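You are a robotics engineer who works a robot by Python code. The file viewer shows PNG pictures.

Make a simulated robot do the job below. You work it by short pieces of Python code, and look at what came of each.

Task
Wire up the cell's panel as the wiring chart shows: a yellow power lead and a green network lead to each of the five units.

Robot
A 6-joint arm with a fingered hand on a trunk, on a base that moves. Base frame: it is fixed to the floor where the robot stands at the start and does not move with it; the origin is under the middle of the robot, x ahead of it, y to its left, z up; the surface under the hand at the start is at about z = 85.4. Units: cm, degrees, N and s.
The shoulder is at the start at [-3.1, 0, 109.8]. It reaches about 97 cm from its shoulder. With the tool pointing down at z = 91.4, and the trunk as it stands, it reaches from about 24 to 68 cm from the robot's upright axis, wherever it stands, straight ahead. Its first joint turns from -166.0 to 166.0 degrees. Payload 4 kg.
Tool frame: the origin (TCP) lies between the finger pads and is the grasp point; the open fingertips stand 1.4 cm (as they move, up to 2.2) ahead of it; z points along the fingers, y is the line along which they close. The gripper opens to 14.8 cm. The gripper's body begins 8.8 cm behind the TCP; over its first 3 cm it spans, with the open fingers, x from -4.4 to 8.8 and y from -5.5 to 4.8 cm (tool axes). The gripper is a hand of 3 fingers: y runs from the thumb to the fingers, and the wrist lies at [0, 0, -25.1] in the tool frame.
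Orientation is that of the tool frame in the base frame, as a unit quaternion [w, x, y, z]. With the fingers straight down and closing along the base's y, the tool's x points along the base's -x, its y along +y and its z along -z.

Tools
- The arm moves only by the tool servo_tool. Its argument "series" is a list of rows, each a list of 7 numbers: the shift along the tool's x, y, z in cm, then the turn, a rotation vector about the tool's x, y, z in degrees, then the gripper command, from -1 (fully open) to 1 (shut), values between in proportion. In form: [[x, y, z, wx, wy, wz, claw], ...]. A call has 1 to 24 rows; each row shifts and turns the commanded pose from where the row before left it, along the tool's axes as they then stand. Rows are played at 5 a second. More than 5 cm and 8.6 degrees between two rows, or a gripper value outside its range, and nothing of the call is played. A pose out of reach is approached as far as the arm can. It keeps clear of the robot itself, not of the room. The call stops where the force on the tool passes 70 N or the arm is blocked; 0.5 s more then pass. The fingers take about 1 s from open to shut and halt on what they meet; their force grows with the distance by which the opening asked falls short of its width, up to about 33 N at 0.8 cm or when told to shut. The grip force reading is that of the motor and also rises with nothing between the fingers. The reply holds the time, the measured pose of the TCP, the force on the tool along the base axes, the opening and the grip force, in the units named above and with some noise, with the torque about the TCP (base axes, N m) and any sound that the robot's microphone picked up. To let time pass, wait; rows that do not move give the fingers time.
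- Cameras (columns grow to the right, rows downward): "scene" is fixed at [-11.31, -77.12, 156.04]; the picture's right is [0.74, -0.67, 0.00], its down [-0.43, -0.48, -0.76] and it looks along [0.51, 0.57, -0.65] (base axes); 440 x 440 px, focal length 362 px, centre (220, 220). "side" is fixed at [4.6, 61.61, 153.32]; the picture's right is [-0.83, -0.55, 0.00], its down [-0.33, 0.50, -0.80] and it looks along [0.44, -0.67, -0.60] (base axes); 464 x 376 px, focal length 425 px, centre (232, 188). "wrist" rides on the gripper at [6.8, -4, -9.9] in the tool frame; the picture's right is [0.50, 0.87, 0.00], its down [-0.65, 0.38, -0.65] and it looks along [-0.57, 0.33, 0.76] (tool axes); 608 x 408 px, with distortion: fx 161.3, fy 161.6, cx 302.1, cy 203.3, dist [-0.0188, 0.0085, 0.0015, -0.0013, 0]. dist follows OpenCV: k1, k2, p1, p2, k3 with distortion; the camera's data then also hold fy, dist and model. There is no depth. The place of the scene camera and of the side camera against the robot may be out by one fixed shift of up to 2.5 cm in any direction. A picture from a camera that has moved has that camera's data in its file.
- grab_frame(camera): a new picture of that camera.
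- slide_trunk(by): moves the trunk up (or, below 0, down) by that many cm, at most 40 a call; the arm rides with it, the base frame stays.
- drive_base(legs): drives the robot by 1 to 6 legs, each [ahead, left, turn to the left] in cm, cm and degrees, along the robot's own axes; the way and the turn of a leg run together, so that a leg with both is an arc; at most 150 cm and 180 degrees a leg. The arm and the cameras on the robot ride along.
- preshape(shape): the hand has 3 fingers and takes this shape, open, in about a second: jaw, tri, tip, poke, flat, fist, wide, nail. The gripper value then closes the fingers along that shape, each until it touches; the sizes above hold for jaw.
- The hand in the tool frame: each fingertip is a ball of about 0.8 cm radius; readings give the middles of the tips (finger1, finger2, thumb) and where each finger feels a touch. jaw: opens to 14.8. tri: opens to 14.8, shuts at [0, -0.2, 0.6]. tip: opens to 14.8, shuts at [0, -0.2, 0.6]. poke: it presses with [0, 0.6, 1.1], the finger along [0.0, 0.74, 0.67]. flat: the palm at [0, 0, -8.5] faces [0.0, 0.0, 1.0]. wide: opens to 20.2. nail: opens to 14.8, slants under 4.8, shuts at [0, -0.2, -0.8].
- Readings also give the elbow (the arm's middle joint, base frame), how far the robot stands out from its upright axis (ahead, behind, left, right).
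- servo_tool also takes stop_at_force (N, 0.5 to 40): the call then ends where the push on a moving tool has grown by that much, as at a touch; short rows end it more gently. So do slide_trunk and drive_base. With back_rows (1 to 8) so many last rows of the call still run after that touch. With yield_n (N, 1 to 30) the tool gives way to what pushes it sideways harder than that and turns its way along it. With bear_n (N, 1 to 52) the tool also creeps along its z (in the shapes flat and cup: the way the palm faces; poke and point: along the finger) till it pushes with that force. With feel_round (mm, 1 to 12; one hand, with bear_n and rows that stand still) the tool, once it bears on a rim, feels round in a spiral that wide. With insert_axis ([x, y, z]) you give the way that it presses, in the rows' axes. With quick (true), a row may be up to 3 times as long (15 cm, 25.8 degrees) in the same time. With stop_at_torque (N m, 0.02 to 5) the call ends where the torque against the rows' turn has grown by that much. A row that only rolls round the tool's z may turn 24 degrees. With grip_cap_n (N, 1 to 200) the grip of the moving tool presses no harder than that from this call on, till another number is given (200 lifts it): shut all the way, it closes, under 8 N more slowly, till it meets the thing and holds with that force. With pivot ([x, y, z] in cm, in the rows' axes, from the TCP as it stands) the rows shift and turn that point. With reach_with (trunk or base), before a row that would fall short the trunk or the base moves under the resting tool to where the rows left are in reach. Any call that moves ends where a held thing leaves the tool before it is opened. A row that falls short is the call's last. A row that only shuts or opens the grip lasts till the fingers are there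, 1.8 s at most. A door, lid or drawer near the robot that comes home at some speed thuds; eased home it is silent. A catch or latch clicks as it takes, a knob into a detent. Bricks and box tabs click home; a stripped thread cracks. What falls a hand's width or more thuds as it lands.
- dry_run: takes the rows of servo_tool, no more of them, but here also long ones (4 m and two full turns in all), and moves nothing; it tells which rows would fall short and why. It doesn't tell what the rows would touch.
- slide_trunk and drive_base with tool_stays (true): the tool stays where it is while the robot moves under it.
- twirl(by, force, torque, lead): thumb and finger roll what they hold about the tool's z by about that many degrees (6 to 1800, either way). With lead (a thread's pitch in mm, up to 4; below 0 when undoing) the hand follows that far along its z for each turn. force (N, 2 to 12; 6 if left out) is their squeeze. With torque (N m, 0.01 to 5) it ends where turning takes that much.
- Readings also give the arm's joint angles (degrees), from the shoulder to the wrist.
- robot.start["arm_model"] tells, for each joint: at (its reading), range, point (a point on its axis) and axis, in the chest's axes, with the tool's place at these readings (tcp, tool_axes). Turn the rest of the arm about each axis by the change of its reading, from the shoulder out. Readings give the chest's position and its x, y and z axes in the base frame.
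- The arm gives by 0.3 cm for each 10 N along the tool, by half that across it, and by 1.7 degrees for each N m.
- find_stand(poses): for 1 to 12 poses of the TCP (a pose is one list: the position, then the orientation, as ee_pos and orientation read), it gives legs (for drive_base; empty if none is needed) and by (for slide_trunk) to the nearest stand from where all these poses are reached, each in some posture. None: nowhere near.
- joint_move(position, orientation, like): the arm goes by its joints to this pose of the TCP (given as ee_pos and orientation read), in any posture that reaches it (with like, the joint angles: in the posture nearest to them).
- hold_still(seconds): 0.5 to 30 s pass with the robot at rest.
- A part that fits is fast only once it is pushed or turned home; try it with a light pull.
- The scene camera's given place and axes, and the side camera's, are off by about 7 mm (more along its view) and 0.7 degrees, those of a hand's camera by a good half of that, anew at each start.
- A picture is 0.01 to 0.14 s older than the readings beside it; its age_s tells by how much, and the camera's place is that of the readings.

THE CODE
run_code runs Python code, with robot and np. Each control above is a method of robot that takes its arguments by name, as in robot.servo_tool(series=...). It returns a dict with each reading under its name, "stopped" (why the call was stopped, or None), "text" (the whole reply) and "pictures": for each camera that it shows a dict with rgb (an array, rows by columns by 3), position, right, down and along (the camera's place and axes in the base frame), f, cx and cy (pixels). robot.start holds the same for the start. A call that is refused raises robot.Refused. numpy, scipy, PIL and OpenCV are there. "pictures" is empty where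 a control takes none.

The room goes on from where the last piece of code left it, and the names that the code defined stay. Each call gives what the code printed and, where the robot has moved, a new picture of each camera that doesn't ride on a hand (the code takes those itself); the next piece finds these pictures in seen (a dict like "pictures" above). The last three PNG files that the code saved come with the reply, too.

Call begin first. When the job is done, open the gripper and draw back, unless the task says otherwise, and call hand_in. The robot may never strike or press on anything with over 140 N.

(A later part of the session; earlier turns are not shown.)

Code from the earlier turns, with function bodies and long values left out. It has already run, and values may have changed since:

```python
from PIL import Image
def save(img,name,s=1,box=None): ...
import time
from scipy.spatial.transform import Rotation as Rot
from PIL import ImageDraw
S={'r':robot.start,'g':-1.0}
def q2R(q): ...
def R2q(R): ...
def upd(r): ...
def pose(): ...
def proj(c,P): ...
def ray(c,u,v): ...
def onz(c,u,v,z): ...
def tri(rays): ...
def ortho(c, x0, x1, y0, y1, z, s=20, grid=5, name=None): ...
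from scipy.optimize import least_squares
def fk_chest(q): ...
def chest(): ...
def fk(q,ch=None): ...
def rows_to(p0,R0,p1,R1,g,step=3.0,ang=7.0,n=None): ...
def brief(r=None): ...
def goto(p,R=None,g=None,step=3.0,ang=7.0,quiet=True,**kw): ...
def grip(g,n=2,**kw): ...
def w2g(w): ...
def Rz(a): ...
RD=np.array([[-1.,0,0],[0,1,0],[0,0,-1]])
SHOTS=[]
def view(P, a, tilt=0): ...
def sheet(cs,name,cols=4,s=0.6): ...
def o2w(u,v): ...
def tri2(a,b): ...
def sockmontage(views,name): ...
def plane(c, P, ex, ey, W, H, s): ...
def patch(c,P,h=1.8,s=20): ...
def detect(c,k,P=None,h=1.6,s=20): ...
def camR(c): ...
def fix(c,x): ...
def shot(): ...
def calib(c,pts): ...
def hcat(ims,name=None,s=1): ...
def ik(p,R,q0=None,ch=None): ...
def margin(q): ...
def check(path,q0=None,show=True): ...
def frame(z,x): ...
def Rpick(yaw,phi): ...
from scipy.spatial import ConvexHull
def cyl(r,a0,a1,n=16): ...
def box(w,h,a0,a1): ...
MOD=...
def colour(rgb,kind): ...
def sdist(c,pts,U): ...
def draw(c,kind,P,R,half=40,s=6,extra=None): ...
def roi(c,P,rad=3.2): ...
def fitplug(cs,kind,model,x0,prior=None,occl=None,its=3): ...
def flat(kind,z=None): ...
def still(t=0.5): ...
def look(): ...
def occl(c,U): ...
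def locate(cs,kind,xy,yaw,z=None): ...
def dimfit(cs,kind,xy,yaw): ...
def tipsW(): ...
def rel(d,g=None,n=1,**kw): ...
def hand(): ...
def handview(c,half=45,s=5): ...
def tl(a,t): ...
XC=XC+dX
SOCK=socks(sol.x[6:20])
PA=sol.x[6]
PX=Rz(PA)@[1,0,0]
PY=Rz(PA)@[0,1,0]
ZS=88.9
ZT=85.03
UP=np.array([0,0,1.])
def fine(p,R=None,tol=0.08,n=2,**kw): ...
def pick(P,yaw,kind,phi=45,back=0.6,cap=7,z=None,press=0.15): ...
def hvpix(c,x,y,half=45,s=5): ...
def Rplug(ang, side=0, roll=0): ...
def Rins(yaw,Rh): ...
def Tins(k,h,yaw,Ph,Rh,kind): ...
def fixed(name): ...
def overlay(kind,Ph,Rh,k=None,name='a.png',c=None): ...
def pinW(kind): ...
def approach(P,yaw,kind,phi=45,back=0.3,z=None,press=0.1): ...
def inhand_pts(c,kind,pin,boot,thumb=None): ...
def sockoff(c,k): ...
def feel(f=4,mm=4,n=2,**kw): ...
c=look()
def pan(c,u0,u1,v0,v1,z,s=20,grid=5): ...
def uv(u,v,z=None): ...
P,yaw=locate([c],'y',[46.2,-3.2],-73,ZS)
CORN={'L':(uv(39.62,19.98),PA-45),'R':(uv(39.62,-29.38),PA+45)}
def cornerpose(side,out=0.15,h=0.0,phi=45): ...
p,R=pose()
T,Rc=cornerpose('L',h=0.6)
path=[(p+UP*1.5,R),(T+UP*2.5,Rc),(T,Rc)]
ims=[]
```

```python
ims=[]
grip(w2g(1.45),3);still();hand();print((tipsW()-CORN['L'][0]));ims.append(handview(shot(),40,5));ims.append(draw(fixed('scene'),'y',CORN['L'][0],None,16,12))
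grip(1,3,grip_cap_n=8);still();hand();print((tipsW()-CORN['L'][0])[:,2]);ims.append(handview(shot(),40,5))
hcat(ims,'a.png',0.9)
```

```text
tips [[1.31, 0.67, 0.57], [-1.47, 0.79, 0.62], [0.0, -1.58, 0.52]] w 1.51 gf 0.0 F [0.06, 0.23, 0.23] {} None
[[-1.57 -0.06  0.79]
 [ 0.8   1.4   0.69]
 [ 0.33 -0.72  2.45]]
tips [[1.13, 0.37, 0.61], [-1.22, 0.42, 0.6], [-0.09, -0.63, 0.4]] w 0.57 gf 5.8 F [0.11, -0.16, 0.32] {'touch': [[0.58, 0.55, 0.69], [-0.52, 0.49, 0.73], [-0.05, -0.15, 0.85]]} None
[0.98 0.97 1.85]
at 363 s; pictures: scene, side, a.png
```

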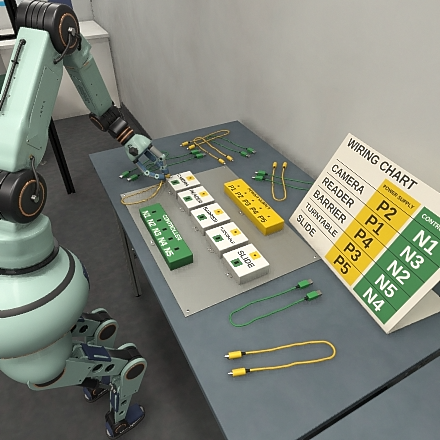

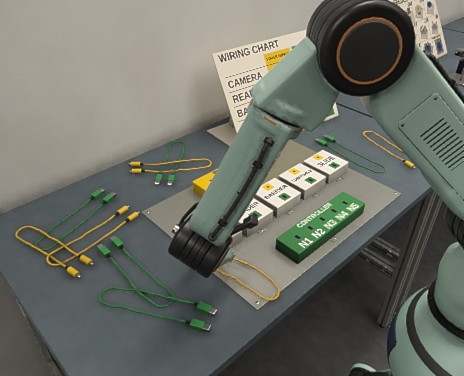

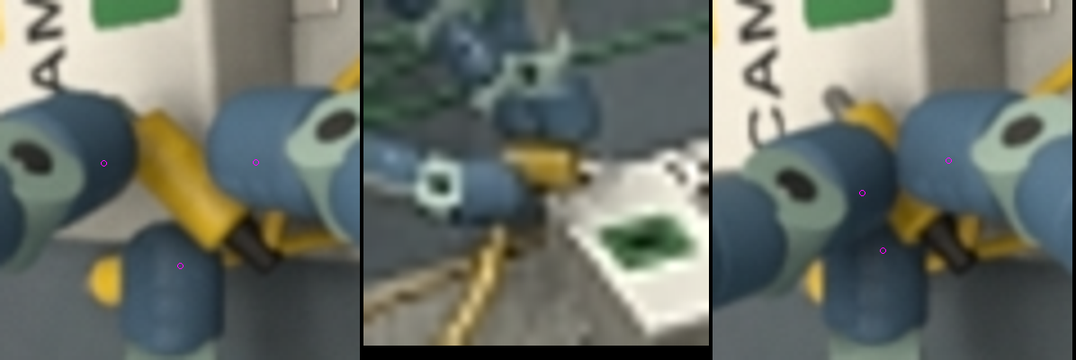

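```python
ims=[]
grip(w2g(1.55),3);still();ims.append(handview(shot(),40,5))
r=rel([0,0,-0.8],None,8,stop_at_force=2.5);still();hand();print((tipsW()-CORN['L'][0]));ims.append(handview(shot(),40,5))
grip(1,3,grip_cap_n=8);still();hand();print((tipsW()-CORN['L'][0])[:,2]);ims.append(handview(shot(),40,5))
hcat(ims,'a.png',0.9)
```

```text
tips [[1.41, 0.85, 0.69], [-1.38, 0.77, 0.53], [0.08, -1.62, 0.65]] w 1.5 gf 0.1 F [0.49, -0.18, 2.5] {'touch': [None, None, [0.0, -1.14, 0.97]]} None
[[-1.57 -0.24  0.01]
 [ 0.81  1.23  0.18]
 [ 0.45 -1.04  1.79]]
tips [[1.08, 0.51, 0.61], [-1.14, 0.53, 0.61], [0.04, -1.56, 0.62]] w 1.07 gf 8.2 F [0.82, -1.46, 4.44] {'touch': [[0.53, 0.32, 0.45], [-0.61, 0.42, 0.42], [-0.03, -1.08, 0.94]]} None
[0.32 0.31 1.78]
at 368 s; pictures: scene, side, a.png
```

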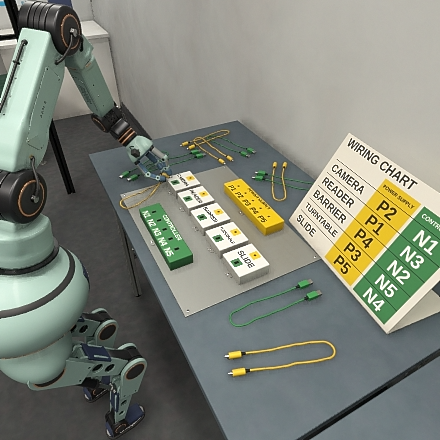

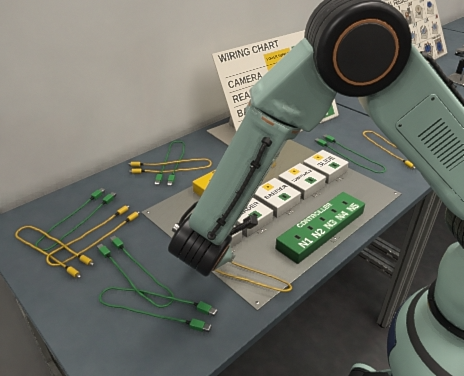

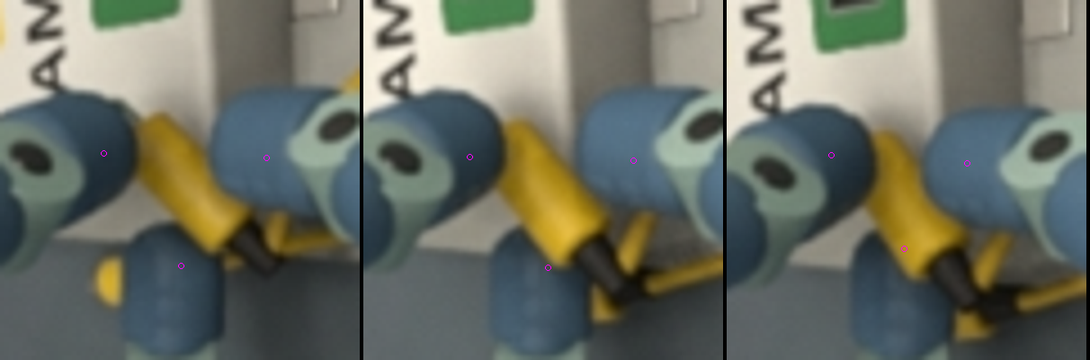

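```python
recent=SHOTS[-45:]
offs=np.array([c['tR'].T@(c['position']-c['tp']) for c in recent]);rots=Rot.from_matrix([c['tR'].T@camR(c) for c in recent])
MP=np.median(offs,0);MR=rots.mean().as_matrix();print(MP,offs.std(0),np.degrees((rots.mean().inv()*rots).as_rotvec().std(0)))
def shot():
    c=fix(robot.grab_frame(camera='wrist')['pictures']['wrist'],XC);p,R=pose()
    # average the two readings of the pose
    R2=camR(c)@MR.T;p2=c['position']-R2@MP
    R=Rot.from_matrix([R,R2]).mean().as_matrix();p=(p+p2)/2
    c['position']=p+R@MP;c['right'],c['down'],c['along']=(R@MR).T
    c['tp']=p;c['tR']=R;c['tips']=np.array(S['r']['fingertips']);SHOTS.append(c);return c
ims=[]
a=Rz(CORN['L'][1])[:,0]
rel(UP*1.5,None,3);rel(UP*1.0-a*1.5,None,2);still();hand();ims.append(handview(shot(),40,5))
for f in (16,26,40):
    grip(1,3,grip_cap_n=f);still();hand();ims.append(handview(shot(),40,5))
hcat(ims,'a.png',0.9)
```

```text
[ 6.83 -3.76 -9.77] [0.09 0.09 0.11] [0.09 0.08 0.09]
tips [[1.08, 0.51, 0.61], [-1.14, 0.53, 0.61], [-0.01, -1.32, 0.62]] w 1.0 gf 7.2 F [0.15, -0.05, -0.02] {'touch': [[0.59, 0.3, 0.52], [-0.6, 0.39, 0.36], [-0.03, -0.72, 0.79]]} None
tips [[1.08, 0.51, 0.61], [-1.09, 0.42, 0.64], [0.01, -1.12, 0.57]] w 0.88 gf 15.9 F [-0.15, 0.03, -0.35] {'touch': [[0.64, 0.29, 0.54], [-0.61, 0.4, 0.5], [0.0, -0.76, 0.7]]} None
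tips [[1.02, 0.51, 0.51], [-1.09, 0.44, 0.48], [0.02, -1.0, 0.57]] w 0.95 gf 26.1 F [0.09, 0.05, -0.16] {'touch': [[0.61, 0.29, 0.45], [-0.62, 0.31, 0.5], [-0.03, -0.65, 0.69]]} None
tips [[1.02, 0.51, 0.51], [-1.04, 0.52, 0.48], [-0.09, -0.98, 0.34]] w 1.01 gf 33.3 F [0.23, 0.16, -0.03] {'touch': [[0.56, 0.29, 0.55], [-0.6, 0.44, 0.41], [0.08, -0.61, 0.62]]} None
at 376 s; pictures: scene, side, a.png
```

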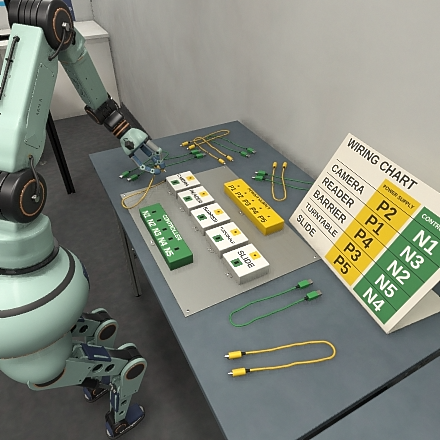

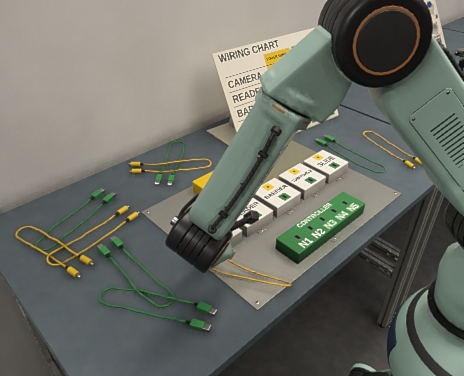

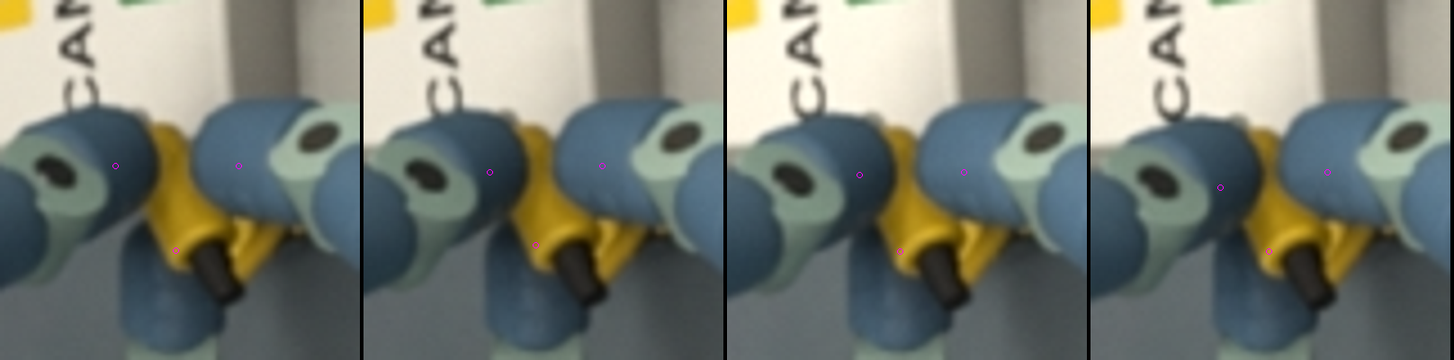

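```python
def shot(n=3):
    cs=[fix(robot.grab_frame(camera='wrist')['pictures']['wrist'],XC) for i in range(n)];p,R=pose();Rs=[R];ps=[p]
    for c in cs:
        R2=camR(c)@MR.T;Rs.append(R2);ps.append(c['position']-R2@MP)
    c=cs[-1];c['rgb']=np.mean([x['rgb'] for x in cs],0).round().astype(np.uint8);c['spread']=np.std(ps[1:],0)
    R=Rot.from_matrix(Rs).mean().as_matrix();p=np.mean(ps,0)
    c['position']=p+R@MP;c['right'],c['down'],c['along']=(R@MR).T
    c['tp']=p;c['tR']=R;c['tips']=np.array(S['r']['fingertips']);SHOTS.append(c);return c
def cone(r0,r1,a0,a1): return np.vstack([cyl(r0,a0,a0)[:16],cyl(r1,a1,a1)[:16]])
for k in 'yg': MOD[k]['boot']=cone(.27,.38,-2.25,-1.3)
MOD['y']['body']=cyl(.63,-1.3,1.3)
def dark(rgb):
    im=rgb.astype(float);return np.clip((78-im.max(2))/30,0,1)*np.clip((22-(im[...,2]-im[...,0]))/12,0,1)*np.clip((30-(im[...,1]-im[...,2]))/15,0,1)
def sg(x): return 1/(1+np.exp(np.clip(x,-30,30)))
def inhand(c,kind,x0=None,verbose=True,caged=True):
    M=MOD[kind];tips=c['tips'];best=None
    col=colour(c['rgb'],kind);dk=dark(c['rgb']);uu,vv=roi(c,c['tp']+c['tR']@[0,0,.5],3.5);U0=np.stack([uu,vv],1).astype(float)
    oc=occl(c,U0);col0=col[vv,uu];dk0=dk[vv,uu];keep=~(oc&(col0<0.5)&(dk0<0.5))
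    def mod(x): return x[:3],Rplug(x[3]*10,x[4]*10,x[5]*10)
    def pri(x):
        P,R=mod(x);q=(tips-P)@R
        if kind=='y':
            d=np.hypot(q[:,1],q[:,2])-1.13;return np.array([d[0]/.07,d[1]/.07,(d[2] if caged else min(d[2],0))/.08,x[4]/.5,x[5]])
        b=np.abs(q[:,1:])-[.72,.58];d=np.linalg.norm(np.maximum(b,0),axis=1)+np.minimum(b.max(1),0)-.55
        return np.array([d[0]/.07,d[1]/.07,(d[2] if caged else min(d[2],0))/.08,x[4]/.4,x[5]/.5])
    starts=[x0] if x0 is not None else [[0,-.25,1.0,3,0,0],[0,0,.6,2,0,0],[0,-.1,1.2,4,0,0]]
    for x in starts:
        x=np.array(x,float)
        for band,sig in ((7,1.3),(4,.8),(2.5,.6),(2.5,.6)):
            P,R=mod(x);Pw=c['tp']+c['tR']@P;Rw=c['tR']@R
            m=keep&(np.minimum(sdist(c,Pw+M['body']@Rw.T,U0),sdist(c,Pw+M['boot']@Rw.T,U0))<band)
            U=U0[m];cc=col0[m];dd=dk0[m]
            def f(x):
                P,R=mod(x);Pw=c['tp']+c['tR']@P;Rw=c['tR']@R
                sb=sdist(c,Pw+M['body']@Rw.T,U);b=sg(sb/sig);k=sg(sdist(c,Pw+M['boot']@Rw.T,U)/sig)
                return np.concatenate([(b*(1-k)-cc)*np.where(nearboot,0.0,1),k-dd,pri(x)*0.45])
            nearboot=(sdist(c,Pw+M['body']@Rw.T,U)>2.5)
            so=least_squares(f,x,loss='soft_l1',f_scale=0.5,max_nfev=20);x=so.x
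        cost=np.mean(so.fun**2)
        if best is None or cost<best[0]: best=(cost,x)
    x=best[1]
    if verbose: print('in hand',x*[1,1,1,10,10,10],'rms %.3f'%np.sqrt(best[0]),'pri',pri(x))
    P,R=mod(x);return P,R,x
still();c=shot(4);print(c['spread'])
t=time.time();Ph,Rh,xh=inhand(c,'y');print(time.time()-t,'pin',Ph+2.2*Rh[:,0])
overlay('y',Ph,Rh,c=c);
```

```text
[0. 0. 0.]
in hand [ 0.02  0.19  0.47 20.12  2.74 12.32] rms 0.315 pri [-0.96 -0.45  0.2   0.55  1.23]
0.996392011642456 pin [ 0.12 -0.57  2.53]
at 385 s; pictures: scene, side, a.png
```

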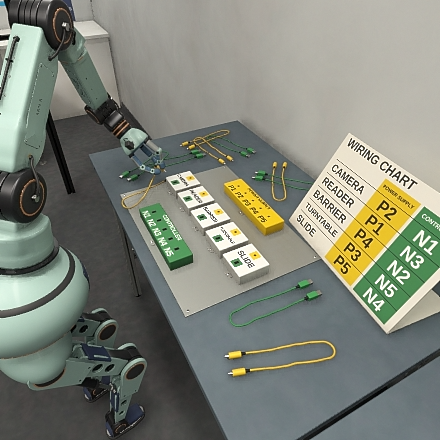

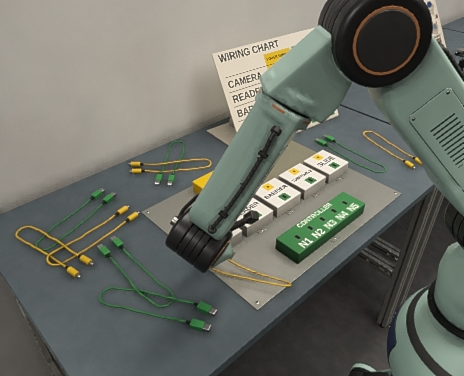

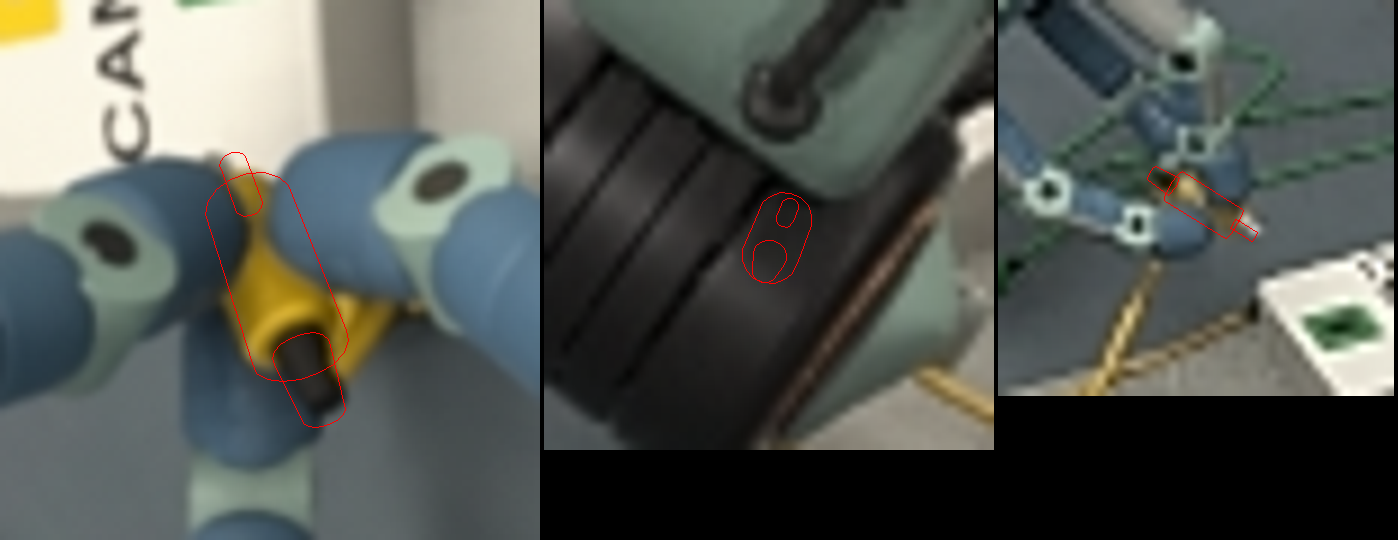

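```python
def shot():
    c=fix(robot.grab_frame(camera='wrist')['pictures']['wrist'],XC);p,R=pose()
    R2=camR(c)@MR.T;p2=c['position']-R2@MP;c['raw']=(p.copy(),p2)
    R=Rot.from_matrix([R,R2]).mean().as_matrix();p=(p+p2)/2
    c['position']=p+R@MP;c['right'],c['down'],c['along']=(R@MR).T
    c['tp']=p;c['tR']=R;c['tips']=np.array(S['r']['fingertips']);SHOTS.append(c);return c
def inhand_pts(c,kind,pin,boot,caged=True):
    L=MOD[kind]['L'];tips=c['tips'];dd=1.11 if kind=='y' else 1.3
    def f(x):
        R=Rplug(x[3]*10,x[4]*10);a=R[:,0];W=lambda q:c['tp']+c['tR']@q
        d=[np.linalg.norm(np.cross(t-x[:3],a)) for t in tips]
        return np.concatenate([(proj(c,W(x[:3]+L*a))[0]-pin)/.8,(proj(c,W(x[:3]-2.25*a))[0]-boot)/1.0,[(d[0]-dd)/.07,(d[1]-dd)/.07,((d[2]-1.11) if caged else min(0,d[2]-1.1))/.1,x[4]/.4]])
    s=least_squares(f,[0,0,1.2,3.5,0]);print('in hand',s.x*[1,1,1,10,10],'res',s.fun);return s.x[:3],Rplug(s.x[3]*10,s.x[4]*10)
Ph,Rh=inhand_pts(c,'y',hvpix(c,214,161,45,6),hvpix(c,323,400,45,6))
T,R=Tins('Y2',1.5,PA-80,Ph,Rh,'y');p,R0=pose()
path=[(p+UP*3,R0),(np.array([45,3,95]),Rpick(-75,90)),(T,R)]
if check(path):
    for p_,R_ in path: goto(p_,R_,step=1.5,ang=5)
    still();hand();c=shot();P2,R2,xh=inhand(c,'y');overlay('y',P2,R2,'Y2',c=c)
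```

```text
in hand [ 0.01 -0.16  1.07 24.87  1.56] res [ 0.11  0.11  0.17 -0.22 -0.12 -0.29 -0.51  0.39]
[42.2 11.2 95.4] [-37.  24.   0. 115. -61.  61. -39.] margin 32 err 0.00 j6min 61
[45  3 95] [  -4.   19.    0.  106.   -1.   46. -101.] margin 33 err 0.00 j6min 43
[46.7 -6.6 93.6] [  20.   26.    0.  101.   34.   55. -128.] margin 42 err 0.00 j6min 48
tips [[1.16, 0.25, 0.47], [-1.01, 0.62, 0.57], [0.02, -0.77, 0.25]] w 1.1 gf 32.7 F [-0.23, -0.25, -0.63] {'touch': [[0.69, 0.44, 0.58], [-0.51, 0.51, 0.5], [-0.02, -0.4, 0.45]]} None
in hand [-0.2   0.23  0.73 27.74 -0.82  7.43] rms 0.374 pri [ 3.29 -3.89  0.03 -0.16  0.74]
at 395 s; pictures: scene, side, a.png
```

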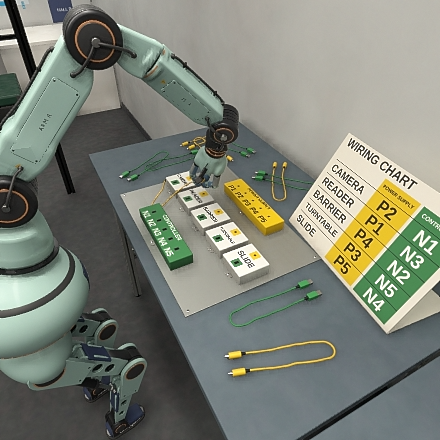

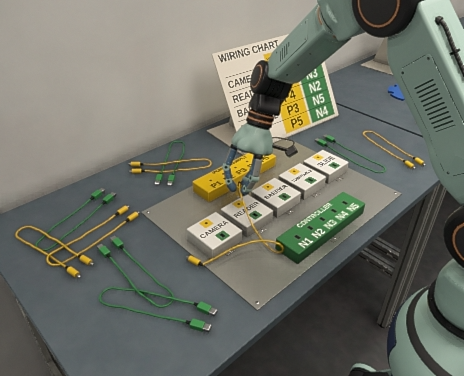

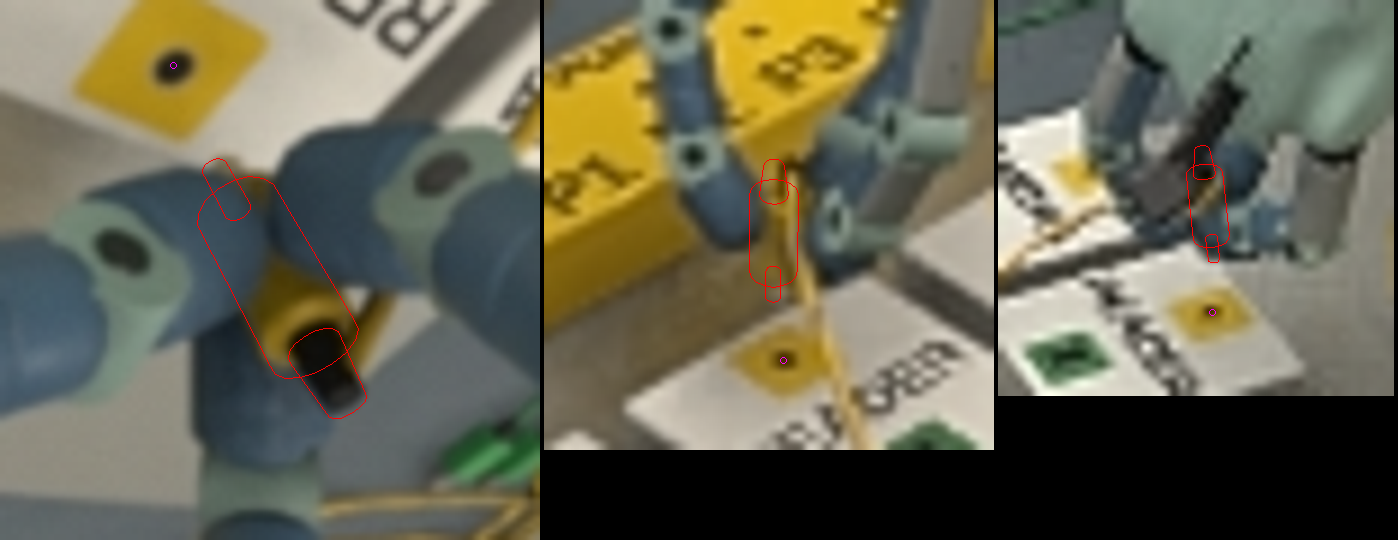

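```python
Ph,Rh=inhand_pts(c,'y',hvpix(c,228,161,45,6),hvpix(c,335,398,45,6))
grip(1,1,grip_cap_n=14)
T,R=Tins('Y2',0.4,PA-80,Ph,Rh,'y');fine(T,R,step=1,n=1);hand();c1=shot();print(pinW('y')-SOCK['Y2'])
r=rel([0,0,-1.5],None,12,stop_at_force=4);still();hand();print(pinW('y')-SOCK['Y2'],r['stopped']);c2=shot()
hcat([draw(c,'y',c['tp']+c['tR']@Ph,c['tR']@Rh,40,6,extra=[SOCK['Y2']]) for c in (c1,c2)]+[draw(fixed('side'),'y',SOCK['Y2']+UP*1.3,None,20,12)],'a.png')
```

```text
in hand [ 0.07  0.01  1.14 24.14  1.64] res [ 0.06  0.1   0.16 -0.19  0.04 -0.1  -0.29  0.41]
tips [[1.23, 0.36, 0.68], [-1.09, 0.63, 0.63], [0.03, -0.91, 0.45]] w 0.84 gf 13.8 F [-0.2, 0.5, 0.0] {'touch': [[0.72, 0.29, 0.65], [-0.6, 0.44, 0.54], [0.02, -0.43, 0.6]]} None
[ 0.06 -0.02  0.46]
tips [[1.06, 0.47, 0.61], [-1.09, 0.63, 0.63], [0.03, -0.91, 0.45]] w 0.86 gf 14.0 F [-0.84, -0.55, 0.63] {'touch': [[0.74, 0.32, 0.57], [-0.58, 0.42, 0.55], [0.04, -0.46, 0.64]]} None
[-0.16 -0.1  -0.75] stopped in row 12: the force on the tool changed by as much as was asked; the commanded pose now lies on the row's line, as far along as the tool got
at 401 s; pictures: scene, side, a.png
```

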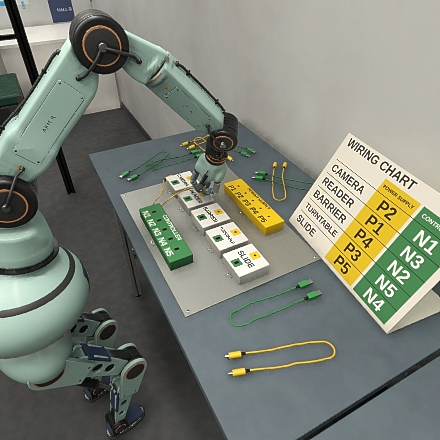

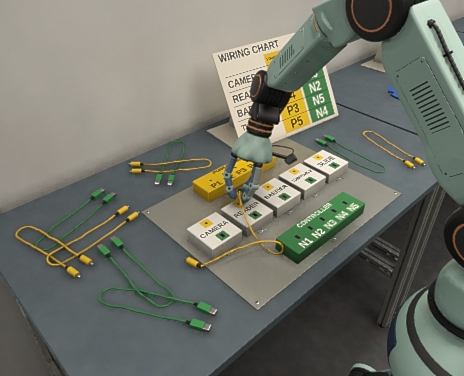

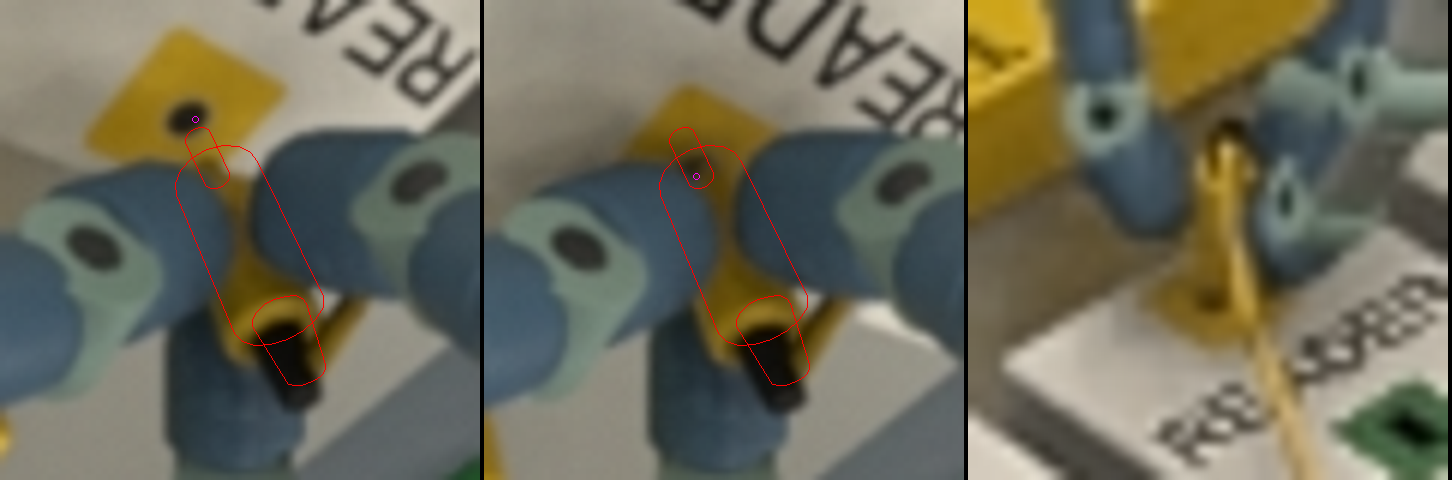

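```python
def drawc(c,kind,P,R,cen,half=40,s=6,extra=None):
    u,v=proj(c,cen)[0];u0,v0=int(u)-half,int(v)-half
    return drawbox(c,kind,P,R,u0,v0,half,s,extra)
def drawbox(c,kind,P,R,u0,v0,half,s,extra=None):
    I=Image.fromarray(c['rgb']).crop((u0,v0,u0+2*half,v0+2*half)).resize((2*half*s,2*half*s),Image.BICUBIC);d=ImageDraw.Draw(I)
    if R is not None:
      for part in ('body','tip','boot'):
        uv_=proj(c,P+MOD[kind][part]@R.T);uv_=(uv_[ConvexHull(uv_).vertices]-[u0,v0]+.5)*s
        d.line([tuple(x) for x in np.vstack([uv_,uv_[:1]])],fill=(255,0,0))
    if extra is not None:
        for x in (proj(c,extra)-[u0,v0]+.5)*s: d.ellipse([x[0]-3,x[1]-3,x[0]+3,x[1]+3],outline=(255,0,255))
    return I
U0,V0=[int(x)-40 for x in proj(c2,c2['tp']+c2['tR']@[0,0,1])[0]];print(U0,V0)
def hv(c,kind='y',Ph=None,Rh=None,extra=None,s=6):
    return drawbox(c,kind,None if Ph is None else c['tp']+c['tR']@Ph,None if Ph is None else c['tR']@Rh,U0,V0,40,s,extra)
def hp(x,y,s=6): return np.array([U0+x/s-.5,V0+y/s-.5])
u,v=proj(c1,c1['tp']+c1['tR']@Ph)[0];o=np.array([int(u)-40,int(v)-40])-.5
Pm,Rm=inhand_pts(c1,'y',o+np.array([207,165])/6,o+np.array([298,393])/6)
Pa,Ra,_=inhand(c1,'y');Pb,Rb,_=inhand(c2,'y')
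for P_,R_ in ((Pm,Rm),(Pa,Ra),(Pb,Rb)): print(c2['tp']+c2['tR']@(P_+2.2*R_[:,0])-SOCK['Y2'],c2['tR']@R_[:,0])
hcat([hv(c1,'y',Pm,Rm),hv(c1,'y',Pa,Ra),hv(c2,'y',Pb,Rb)],'a.png')
```

```text
260 149
in hand [ 0.    0.11  0.8  18.68 -0.87] res [ 0.56 -0.31  0.63 -0.18  1.86  0.99 -0.27 -0.22]
in hand [ 0.79 -0.54 -0.03 43.04 21.86  6.38] rms 0.394 pri [ 1.4  13.73 -2.43  4.37  0.64]
in hand [ 0.95 -0.5  -0.16 39.98 25.33  5.56] rms 0.402 pri [ 1.54 16.09  0.23  5.07  0.56]
[ 0.03  0.08 -0.33] [ 0.05  0.09 -1.  ]
[-1.76 -1.61  0.39] [-0.37 -0.28 -0.89]
[-2.03 -1.48  0.53] [-0.42 -0.22 -0.88]
at 401 s; pictures: a.png
```

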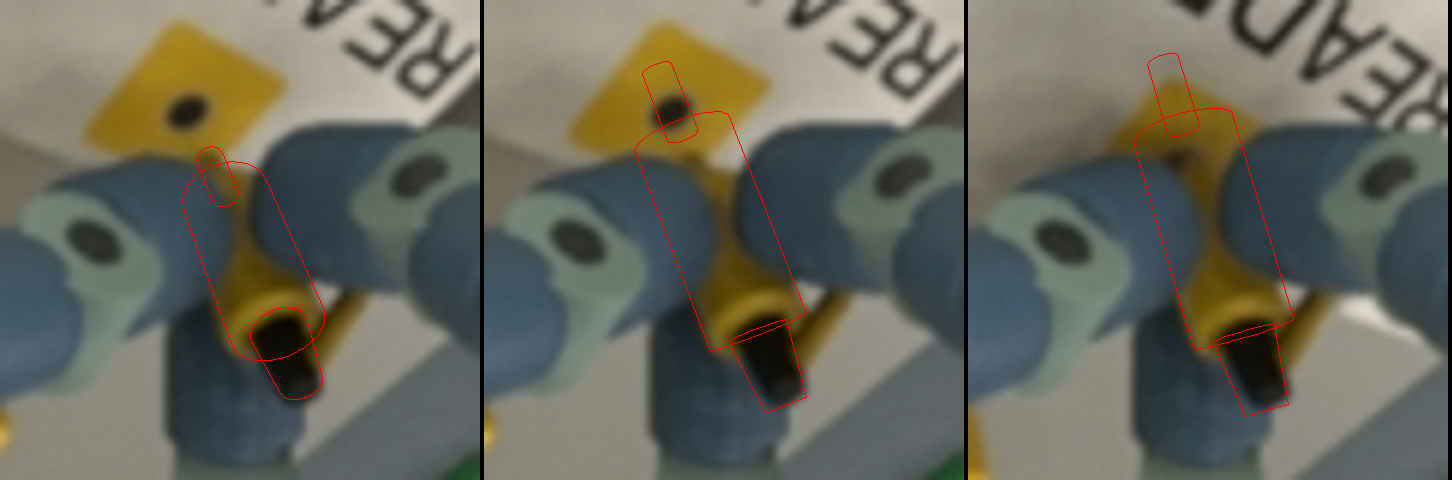

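```python
Ph,Rh=Pm,Rm
for i in range(3):
    r=rel([0,0,-0.3],None,3,stop_at_force=12);still();hand();print(pinW('y')-SOCK['Y2'],[l for l in r['text'].split('\n') if 'sound' in l or 'stopped' in l or 'click' in l])
    if S['r']['mean force'][2]>10: break
c=shot()
hcat([hv(c,'y',Ph,Rh),draw(fixed('side'),'y',SOCK['Y2']+UP*1.3,None,20,12)],'a.png')
```

```text
tips [[1.06, 0.47, 0.61], [-1.09, 0.63, 0.63], [0.03, -0.91, 0.45]] w 0.86 gf 14.5 F [-1.07, -1.42, 4.99] {'touch': [[0.72, 0.4, 0.61], [-0.59, 0.4, 0.48], [0.07, -0.42, 0.49]]} None
[ 0.06 -0.05 -0.34] []
tips [[1.06, 0.47, 0.61], [-1.09, 0.63, 0.63], [0.03, -0.91, 0.45]] w 0.81 gf 14.3 F [-1.7, -0.49, 8.9] {'touch': [[0.68, 0.47, 0.53], [-0.62, 0.41, 0.45], [0.01, -0.38, 0.54]]} None
[ 0.02  0.02 -0.57] []
tips [[1.13, 0.48, 0.61], [-1.09, 0.63, 0.63], [0.0, -0.79, 0.44]] w 0.84 gf 13.9 F [-2.17, -0.71, 12.36] {'touch': [[0.69, 0.37, 0.61], [-0.56, 0.45, 0.48], [-0.05, -0.38, 0.66]]} None
[ 0.04  0.01 -0.69] []
at 405 s; pictures: scene, side, a.png
```

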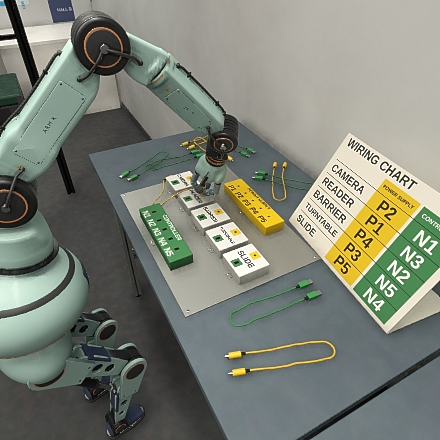

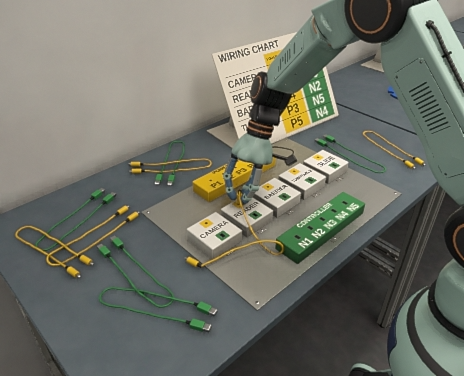

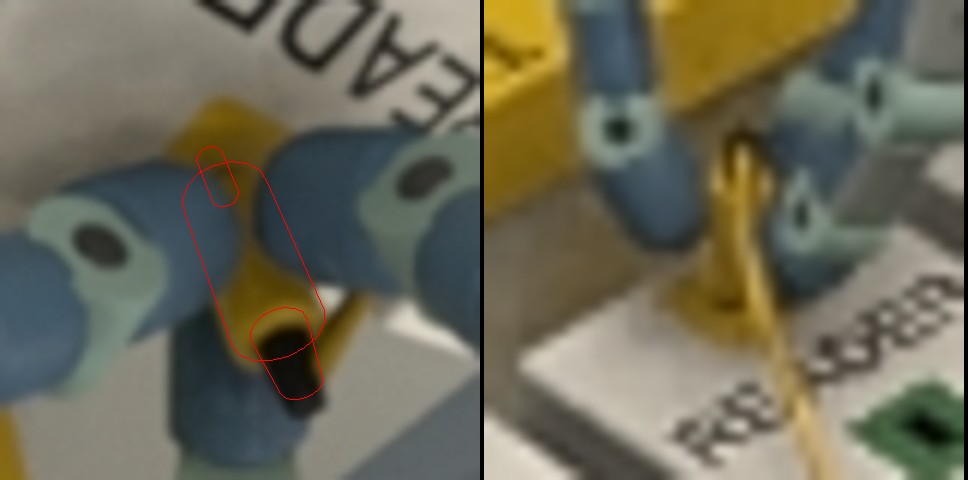

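```python
p0=pose()[0];r=feel(14,3,grip_cap_n=20);print('\n'.join(l for l in r['text'].split('\n') if not any(w in l for w in ('chest','elbow','robot x','stands','trunk','joint','shape'))));print(pose()[0]-p0,pinW('y')-SOCK['Y2']);c=shot()
hcat([hv(c,'y',Ph,Rh),draw(fixed('side'),'y',SOCK['Y2']+UP*1.3,None,20,12)],'a.png')
```

```text
time: 420.6
ee_pos: [46.58, -6.92, 90.71]
orientation: [0.021, 0.032, 0.978, 0.207]
contact_force: [-2.1, 1.9, -1.4]
mean force: [-0.97, 0.03, 5.89]
torque: [0.02, 0.05, -0.01]
grip_width: 0.92
gripper_force: 19.5
fingertips: [[1.09, 0.41, 0.66], [-1.14, 0.44, 0.59], [0.03, -0.73, 0.31]]
touch: [[0.66, 0.38, 0.63], [-0.59, 0.48, 0.57], [0.06, -0.18, 0.47]]
the tool went since the first touch: [0.0, 0.01, -0.37]
heard: snap
stopped in row 2: it sank and bears again, or is held from two sides; the commanded pose is now the measured one
[-0.03 -0.04 -0.37] [ 0.01 -0.03 -1.06]
at 421 s; pictures: scene, side, a.png
```

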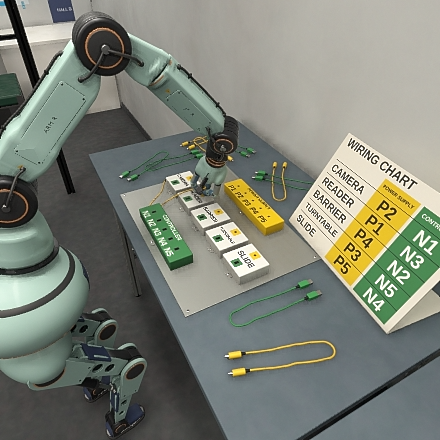

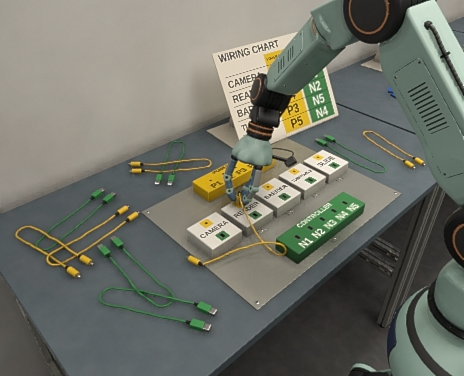

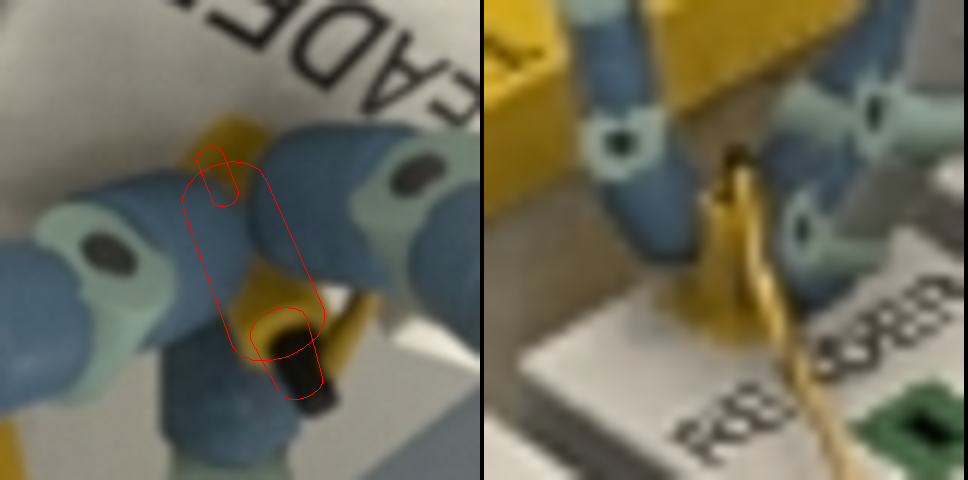

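```python
print(list(r.keys()))
def heard(r): return [l for l in r['text'].split('\n') if l.startswith('heard')]
def pull(f=3):
    p0=pose()[0];r=rel([0,0,0.3],None,3,stop_at_force=f);still();print('pull: dz %.2f'%(pose()[0]-p0)[2],'F',S['r']['mean force'],heard(r),'stopped' if r['stopped'] else 'ran')
pull(3)
grip(w2g(2.6),3);p,R=pose();goto(p-R[:,2]*2+UP*1.5,R,step=1);goto(p-R[:,2]*3+UP*7,R)
goto([44,2,100],tl(-40,0),g=w2g(8));goto([38,6,99],tl(-40,20));c=look()
seat=lambda k:(SOCK[k]+UP*1.3,np.stack([-UP,PX,np.cross(-UP,PX)],1))
hcat([draw(c,'y',*seat('Y2'),30,7),draw(fixed('side'),'y',*seat('Y2'),20,10),pan(c,22,54,-2,30,85.8,16)],'a.png')
```

```text
['stopped', 'text', 'time', 'ee_pos', 'orientation', 'contact_force', 'mean force', 'torque', 'grip_width', 'gripper_force', 'shape', 'fingertips', 'touch', 'joint angles', 'elbow', "joints allow a turn about the tool's z of", 'the tool went since the first touch', 'trunk travel left (down, up)', 'robot x, y, heading', 'stands out', 'chest position', 'chest axes', 'heard', 'stopped in row 2', 'pictures']
pull: dz 0.01 F [-0.49, 0.09, -1.05] [] stopped
goto: err 0.47 cm 0.1 deg pos [46.47, -7.88, 93.86] F [0.1, -0.1, 0.6] w 2.62 gf 0.0 q [21.1, 26.1, 0.0, 100.5, 32.7, 55.8, -128.5] stop: None
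at 430 s; pictures: scene, side, a.png
```

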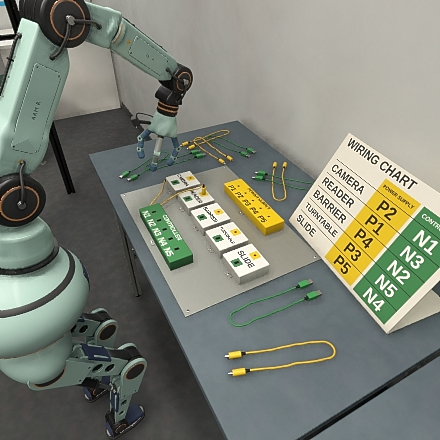

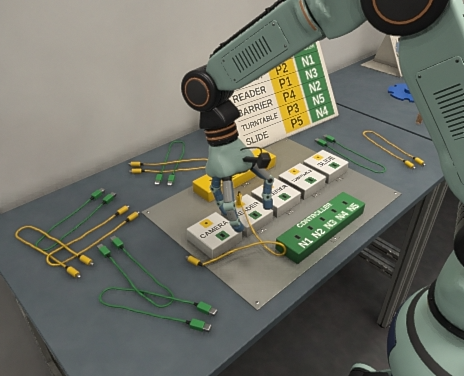

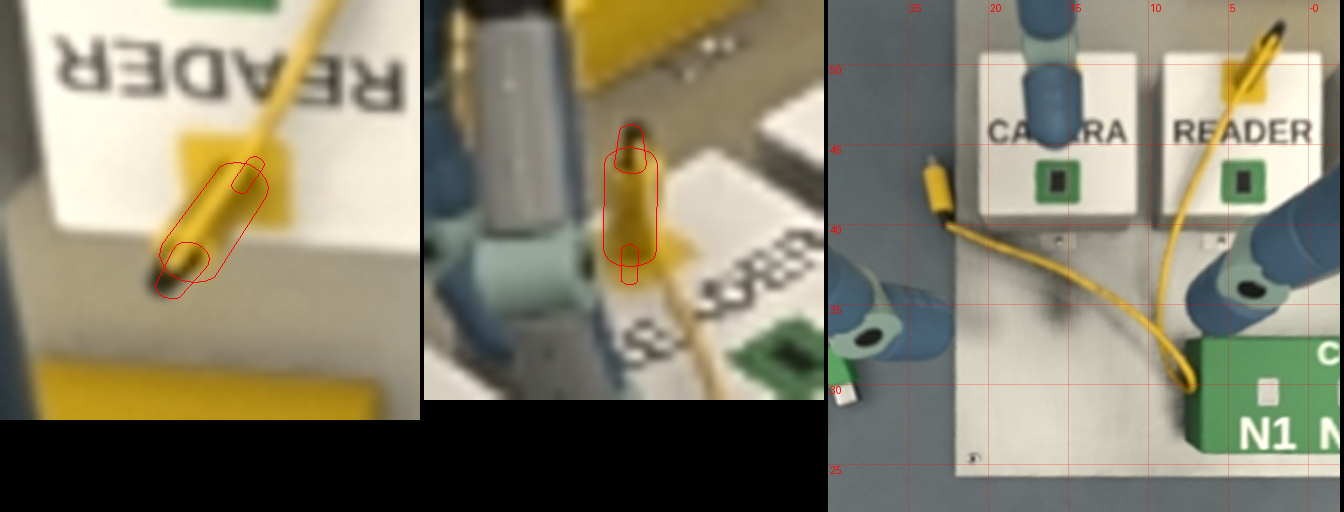

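```python
p_=uv(42.2,23.2);P,yaw=locate([c],'y',p_,-4)
def Rtop(yaw,flip=False,tilt=0):
    # tool x along the plug (flip: against it); tilt>0 leans the hand to the thumb's side
    a=Rz(yaw)[:,0]*(-1 if flip else 1);z=-UP;R=np.stack([a,np.cross(z,a),z],1)
    return R@Rot.from_euler('x',-tilt,degrees=True).as_matrix()
R=Rtop(yaw,False,10);print(R,P@PX,P@PY)
mid=[(np.array([42,12,100]),Rz(-100)@RD),(np.array([44,12,100]),Rz(-150)@RD)]
check(mid+[(P+UP*6,R),(P+UP*1,R),(CORN['L'][0]+UP*2,Rtop(-50))])
```

```text
plug [46.5  11.93 85.63] yaw -1.3 rms 0.287
[[ 1.   -0.02 -0.  ]
 [-0.02 -0.98 -0.17]
 [ 0.    0.17 -0.98]] 42.11300117901768 23.041828269303533
[ 42  12 100] [-16.  13.   0. 107.  -3.  52.  27.] margin 40 err 0.00 j6min 52
[ 44  12 100] [-15.  15.   0. 103.  -3.  54.  77.] margin 42 err 0.00 j6min 53
[46.5 11.9 91.6] [-19.  27.   0.  99. -16.  50. 121.] margin 45 err 0.00 j6min 50
[46.5 11.9 86.6] [-18.  32.   0. 100. -18.  44. 123.] margin 47 err 0.00 j6min 44
[43.3  9.6 90.9] [-12.  22.   0. 109.  -3.  40. 154.] margin 18 err 0.00 j6min 40
at 430 s; pictures: none, as the robot has not moved
```

```python
for p_,R_ in mid: goto(p_,R_,g=w2g(4))
goto(P+UP*7,R);c1=look();P,yaw=locate([c1],'y',P,yaw);R=Rtop(yaw,False,10)
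T=P-R@[0,-0.4,0.87]
goto(T+UP*2.5,R,g=w2g(2.4),step=1.5,stop_at_force=4);fine(T+UP*1.2,R,stop_at_force=4);c2=shot()
r=rel([0,0,-1.6],None,8,stop_at_force=3);still();hand();print(tipsW()[:,2]-ZT);c3=shot()
hcat([draw(x,'y',P,Rz(yaw),40,5) for x in (c1,c2,c3)],'a.png')
```

```text
plug [46.31 12.13 85.63] yaw -3.8 rms 0.235
tips [[1.72, 0.95, 0.62], [-1.79, 1.03, 0.6], [0.03, -2.02, 0.65]] w 2.4 gf 0.1 F [-0.34, 3.06, 1.4] {'touch': [None, [-2.85, 2.49, -0.8], [-0.08, -2.21, 1.46]]} None
[1.43 1.46 0.89]
at 443 s; pictures: scene, side, a.png
```

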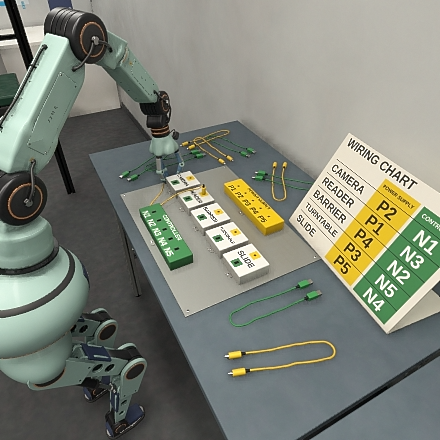

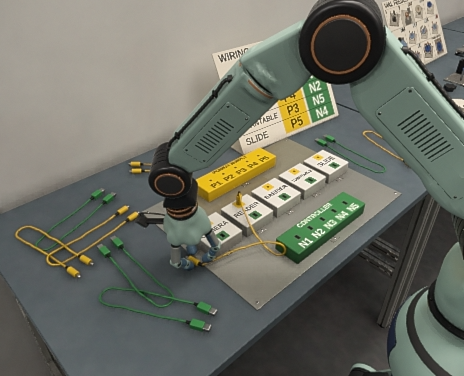

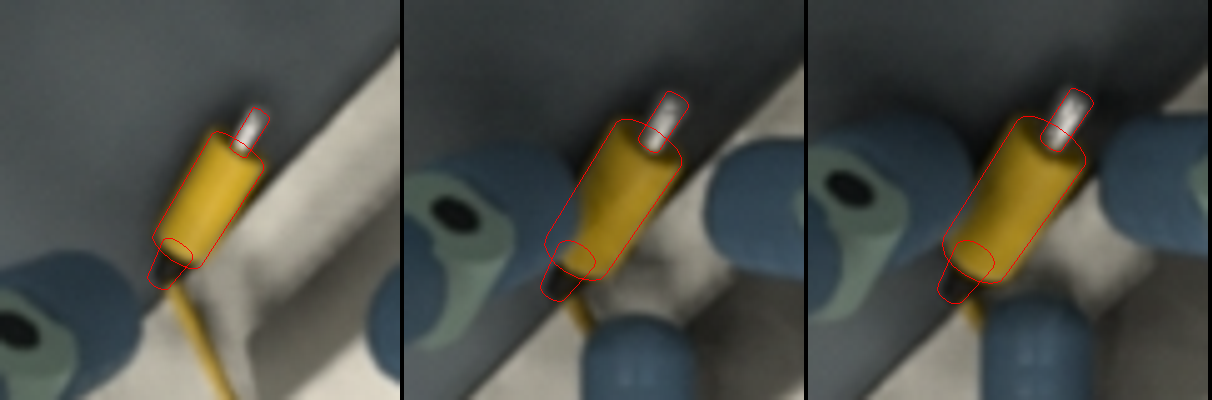

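```python
grip(1,3,grip_cap_n=4);still();hand();c1=shot()
p,R=pose();r=goto(p+PY*2.5+UP*0.15,R,step=0.5);still();hand();c2=shot()
hcat([hv(c1),hv(c2)],'a.png',0.8)
```

```text
tips [[0.58, 0.56, 0.51], [-0.9, 0.61, 0.5], [0.02, -1.71, 0.66]] w 1.18 gf 4.1 F [-0.08, -0.32, 2.25] {'touch': [[0.41, 0.05, 0.87], [-0.81, 0.18, 0.81], [0.01, -1.14, 0.92]]} None
tips [[0.58, 0.56, 0.51], [-0.74, 0.56, 0.45], [0.05, -1.56, 0.61]] w 1.15 gf 4.3 F [-0.25, -0.16, 0.22] {'touch': [[0.41, 0.1, 0.88], [-0.68, 0.11, 1.05], [-0.05, -1.17, 0.89]]} None
at 446 s; pictures: scene, side, a.png
```

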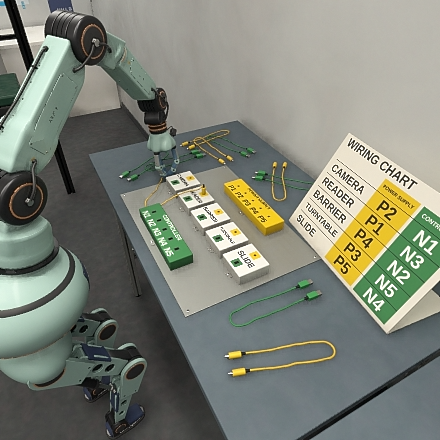

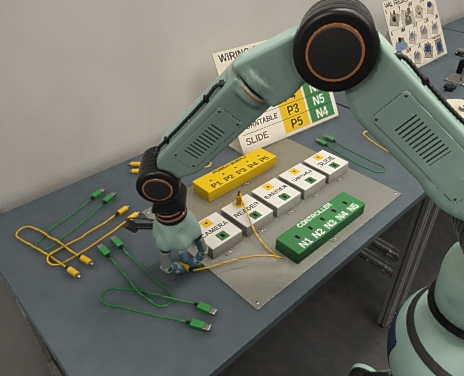

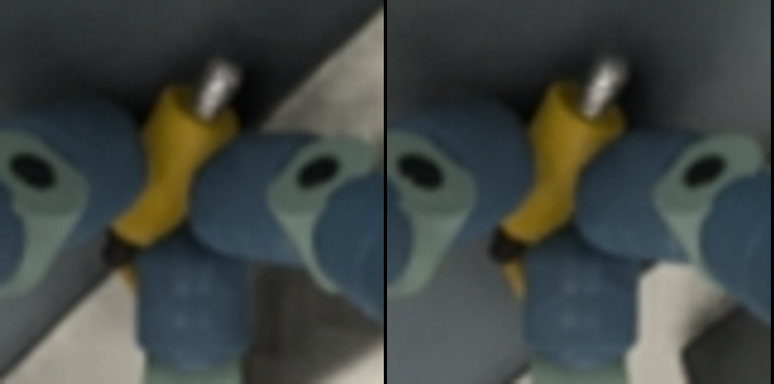

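```python
grip(w2g(2.4),3);p,R=pose();goto(p+UP*1.0,Rtop(yaw));c1=look();P,yaw=locate([c1],'y',P+PY*2.5,yaw)
def toppick(P,yaw,kind,flip=False,z=None,cap=6,yo=-0.55,w=None):
    z=ZT if z is None else z;w=w or (2.4 if kind=='y' else 2.7)
    R=Rtop(yaw,flip);T=np.array(P)-R@[0,yo,0];T[2]=z+1.47
    fine(T+UP*1.3,R,g=w2g(w),stop_at_force=4)
    r=rel([0,0,-1.8],None,9,stop_at_force=3);still();tz=tipsW()[:,2]-z;print('down',tz,S['r'].get('touch'))
    if tz.max()>1.15: print('NOT DOWN');return False
    grip(1,3,grip_cap_n=cap);still();hand();return True
if toppick(P,yaw,'y'):
    c2=shot();rel([0,0,2],None,4);still();hand();c3=shot()
    hcat([draw(c1,'y',P,Rz(yaw),40,6),hv(c2),hv(c3)],'a.png',0.8)
```

```text
plug [47.01 14.49 85.63] yaw 3.3 rms 0.218
down [0.95 0.82 0.79] None
tips [[1.15, 0.66, 0.36], [-1.14, 0.83, 0.54], [-0.04, -1.54, 0.6]] w 1.75 gf 3.9 F [0.18, -0.39, 0.37] {'touch': [[1.11, 0.11, 0.64], [-0.94, 0.2, 0.65], [0.11, -1.0, 0.66]]} None
tips [[1.15, 0.66, 0.36], [-1.14, 0.83, 0.54], [-0.08, -1.61, 0.47]] w 1.92 gf 3.8 F [0.0, -0.26, -0.27] {'touch': [[1.1, 0.17, 0.71], [-0.92, 0.29, 0.76], [0.13, -0.94, 0.73]]} None
at 457 s; pictures: scene, side, a.png
```

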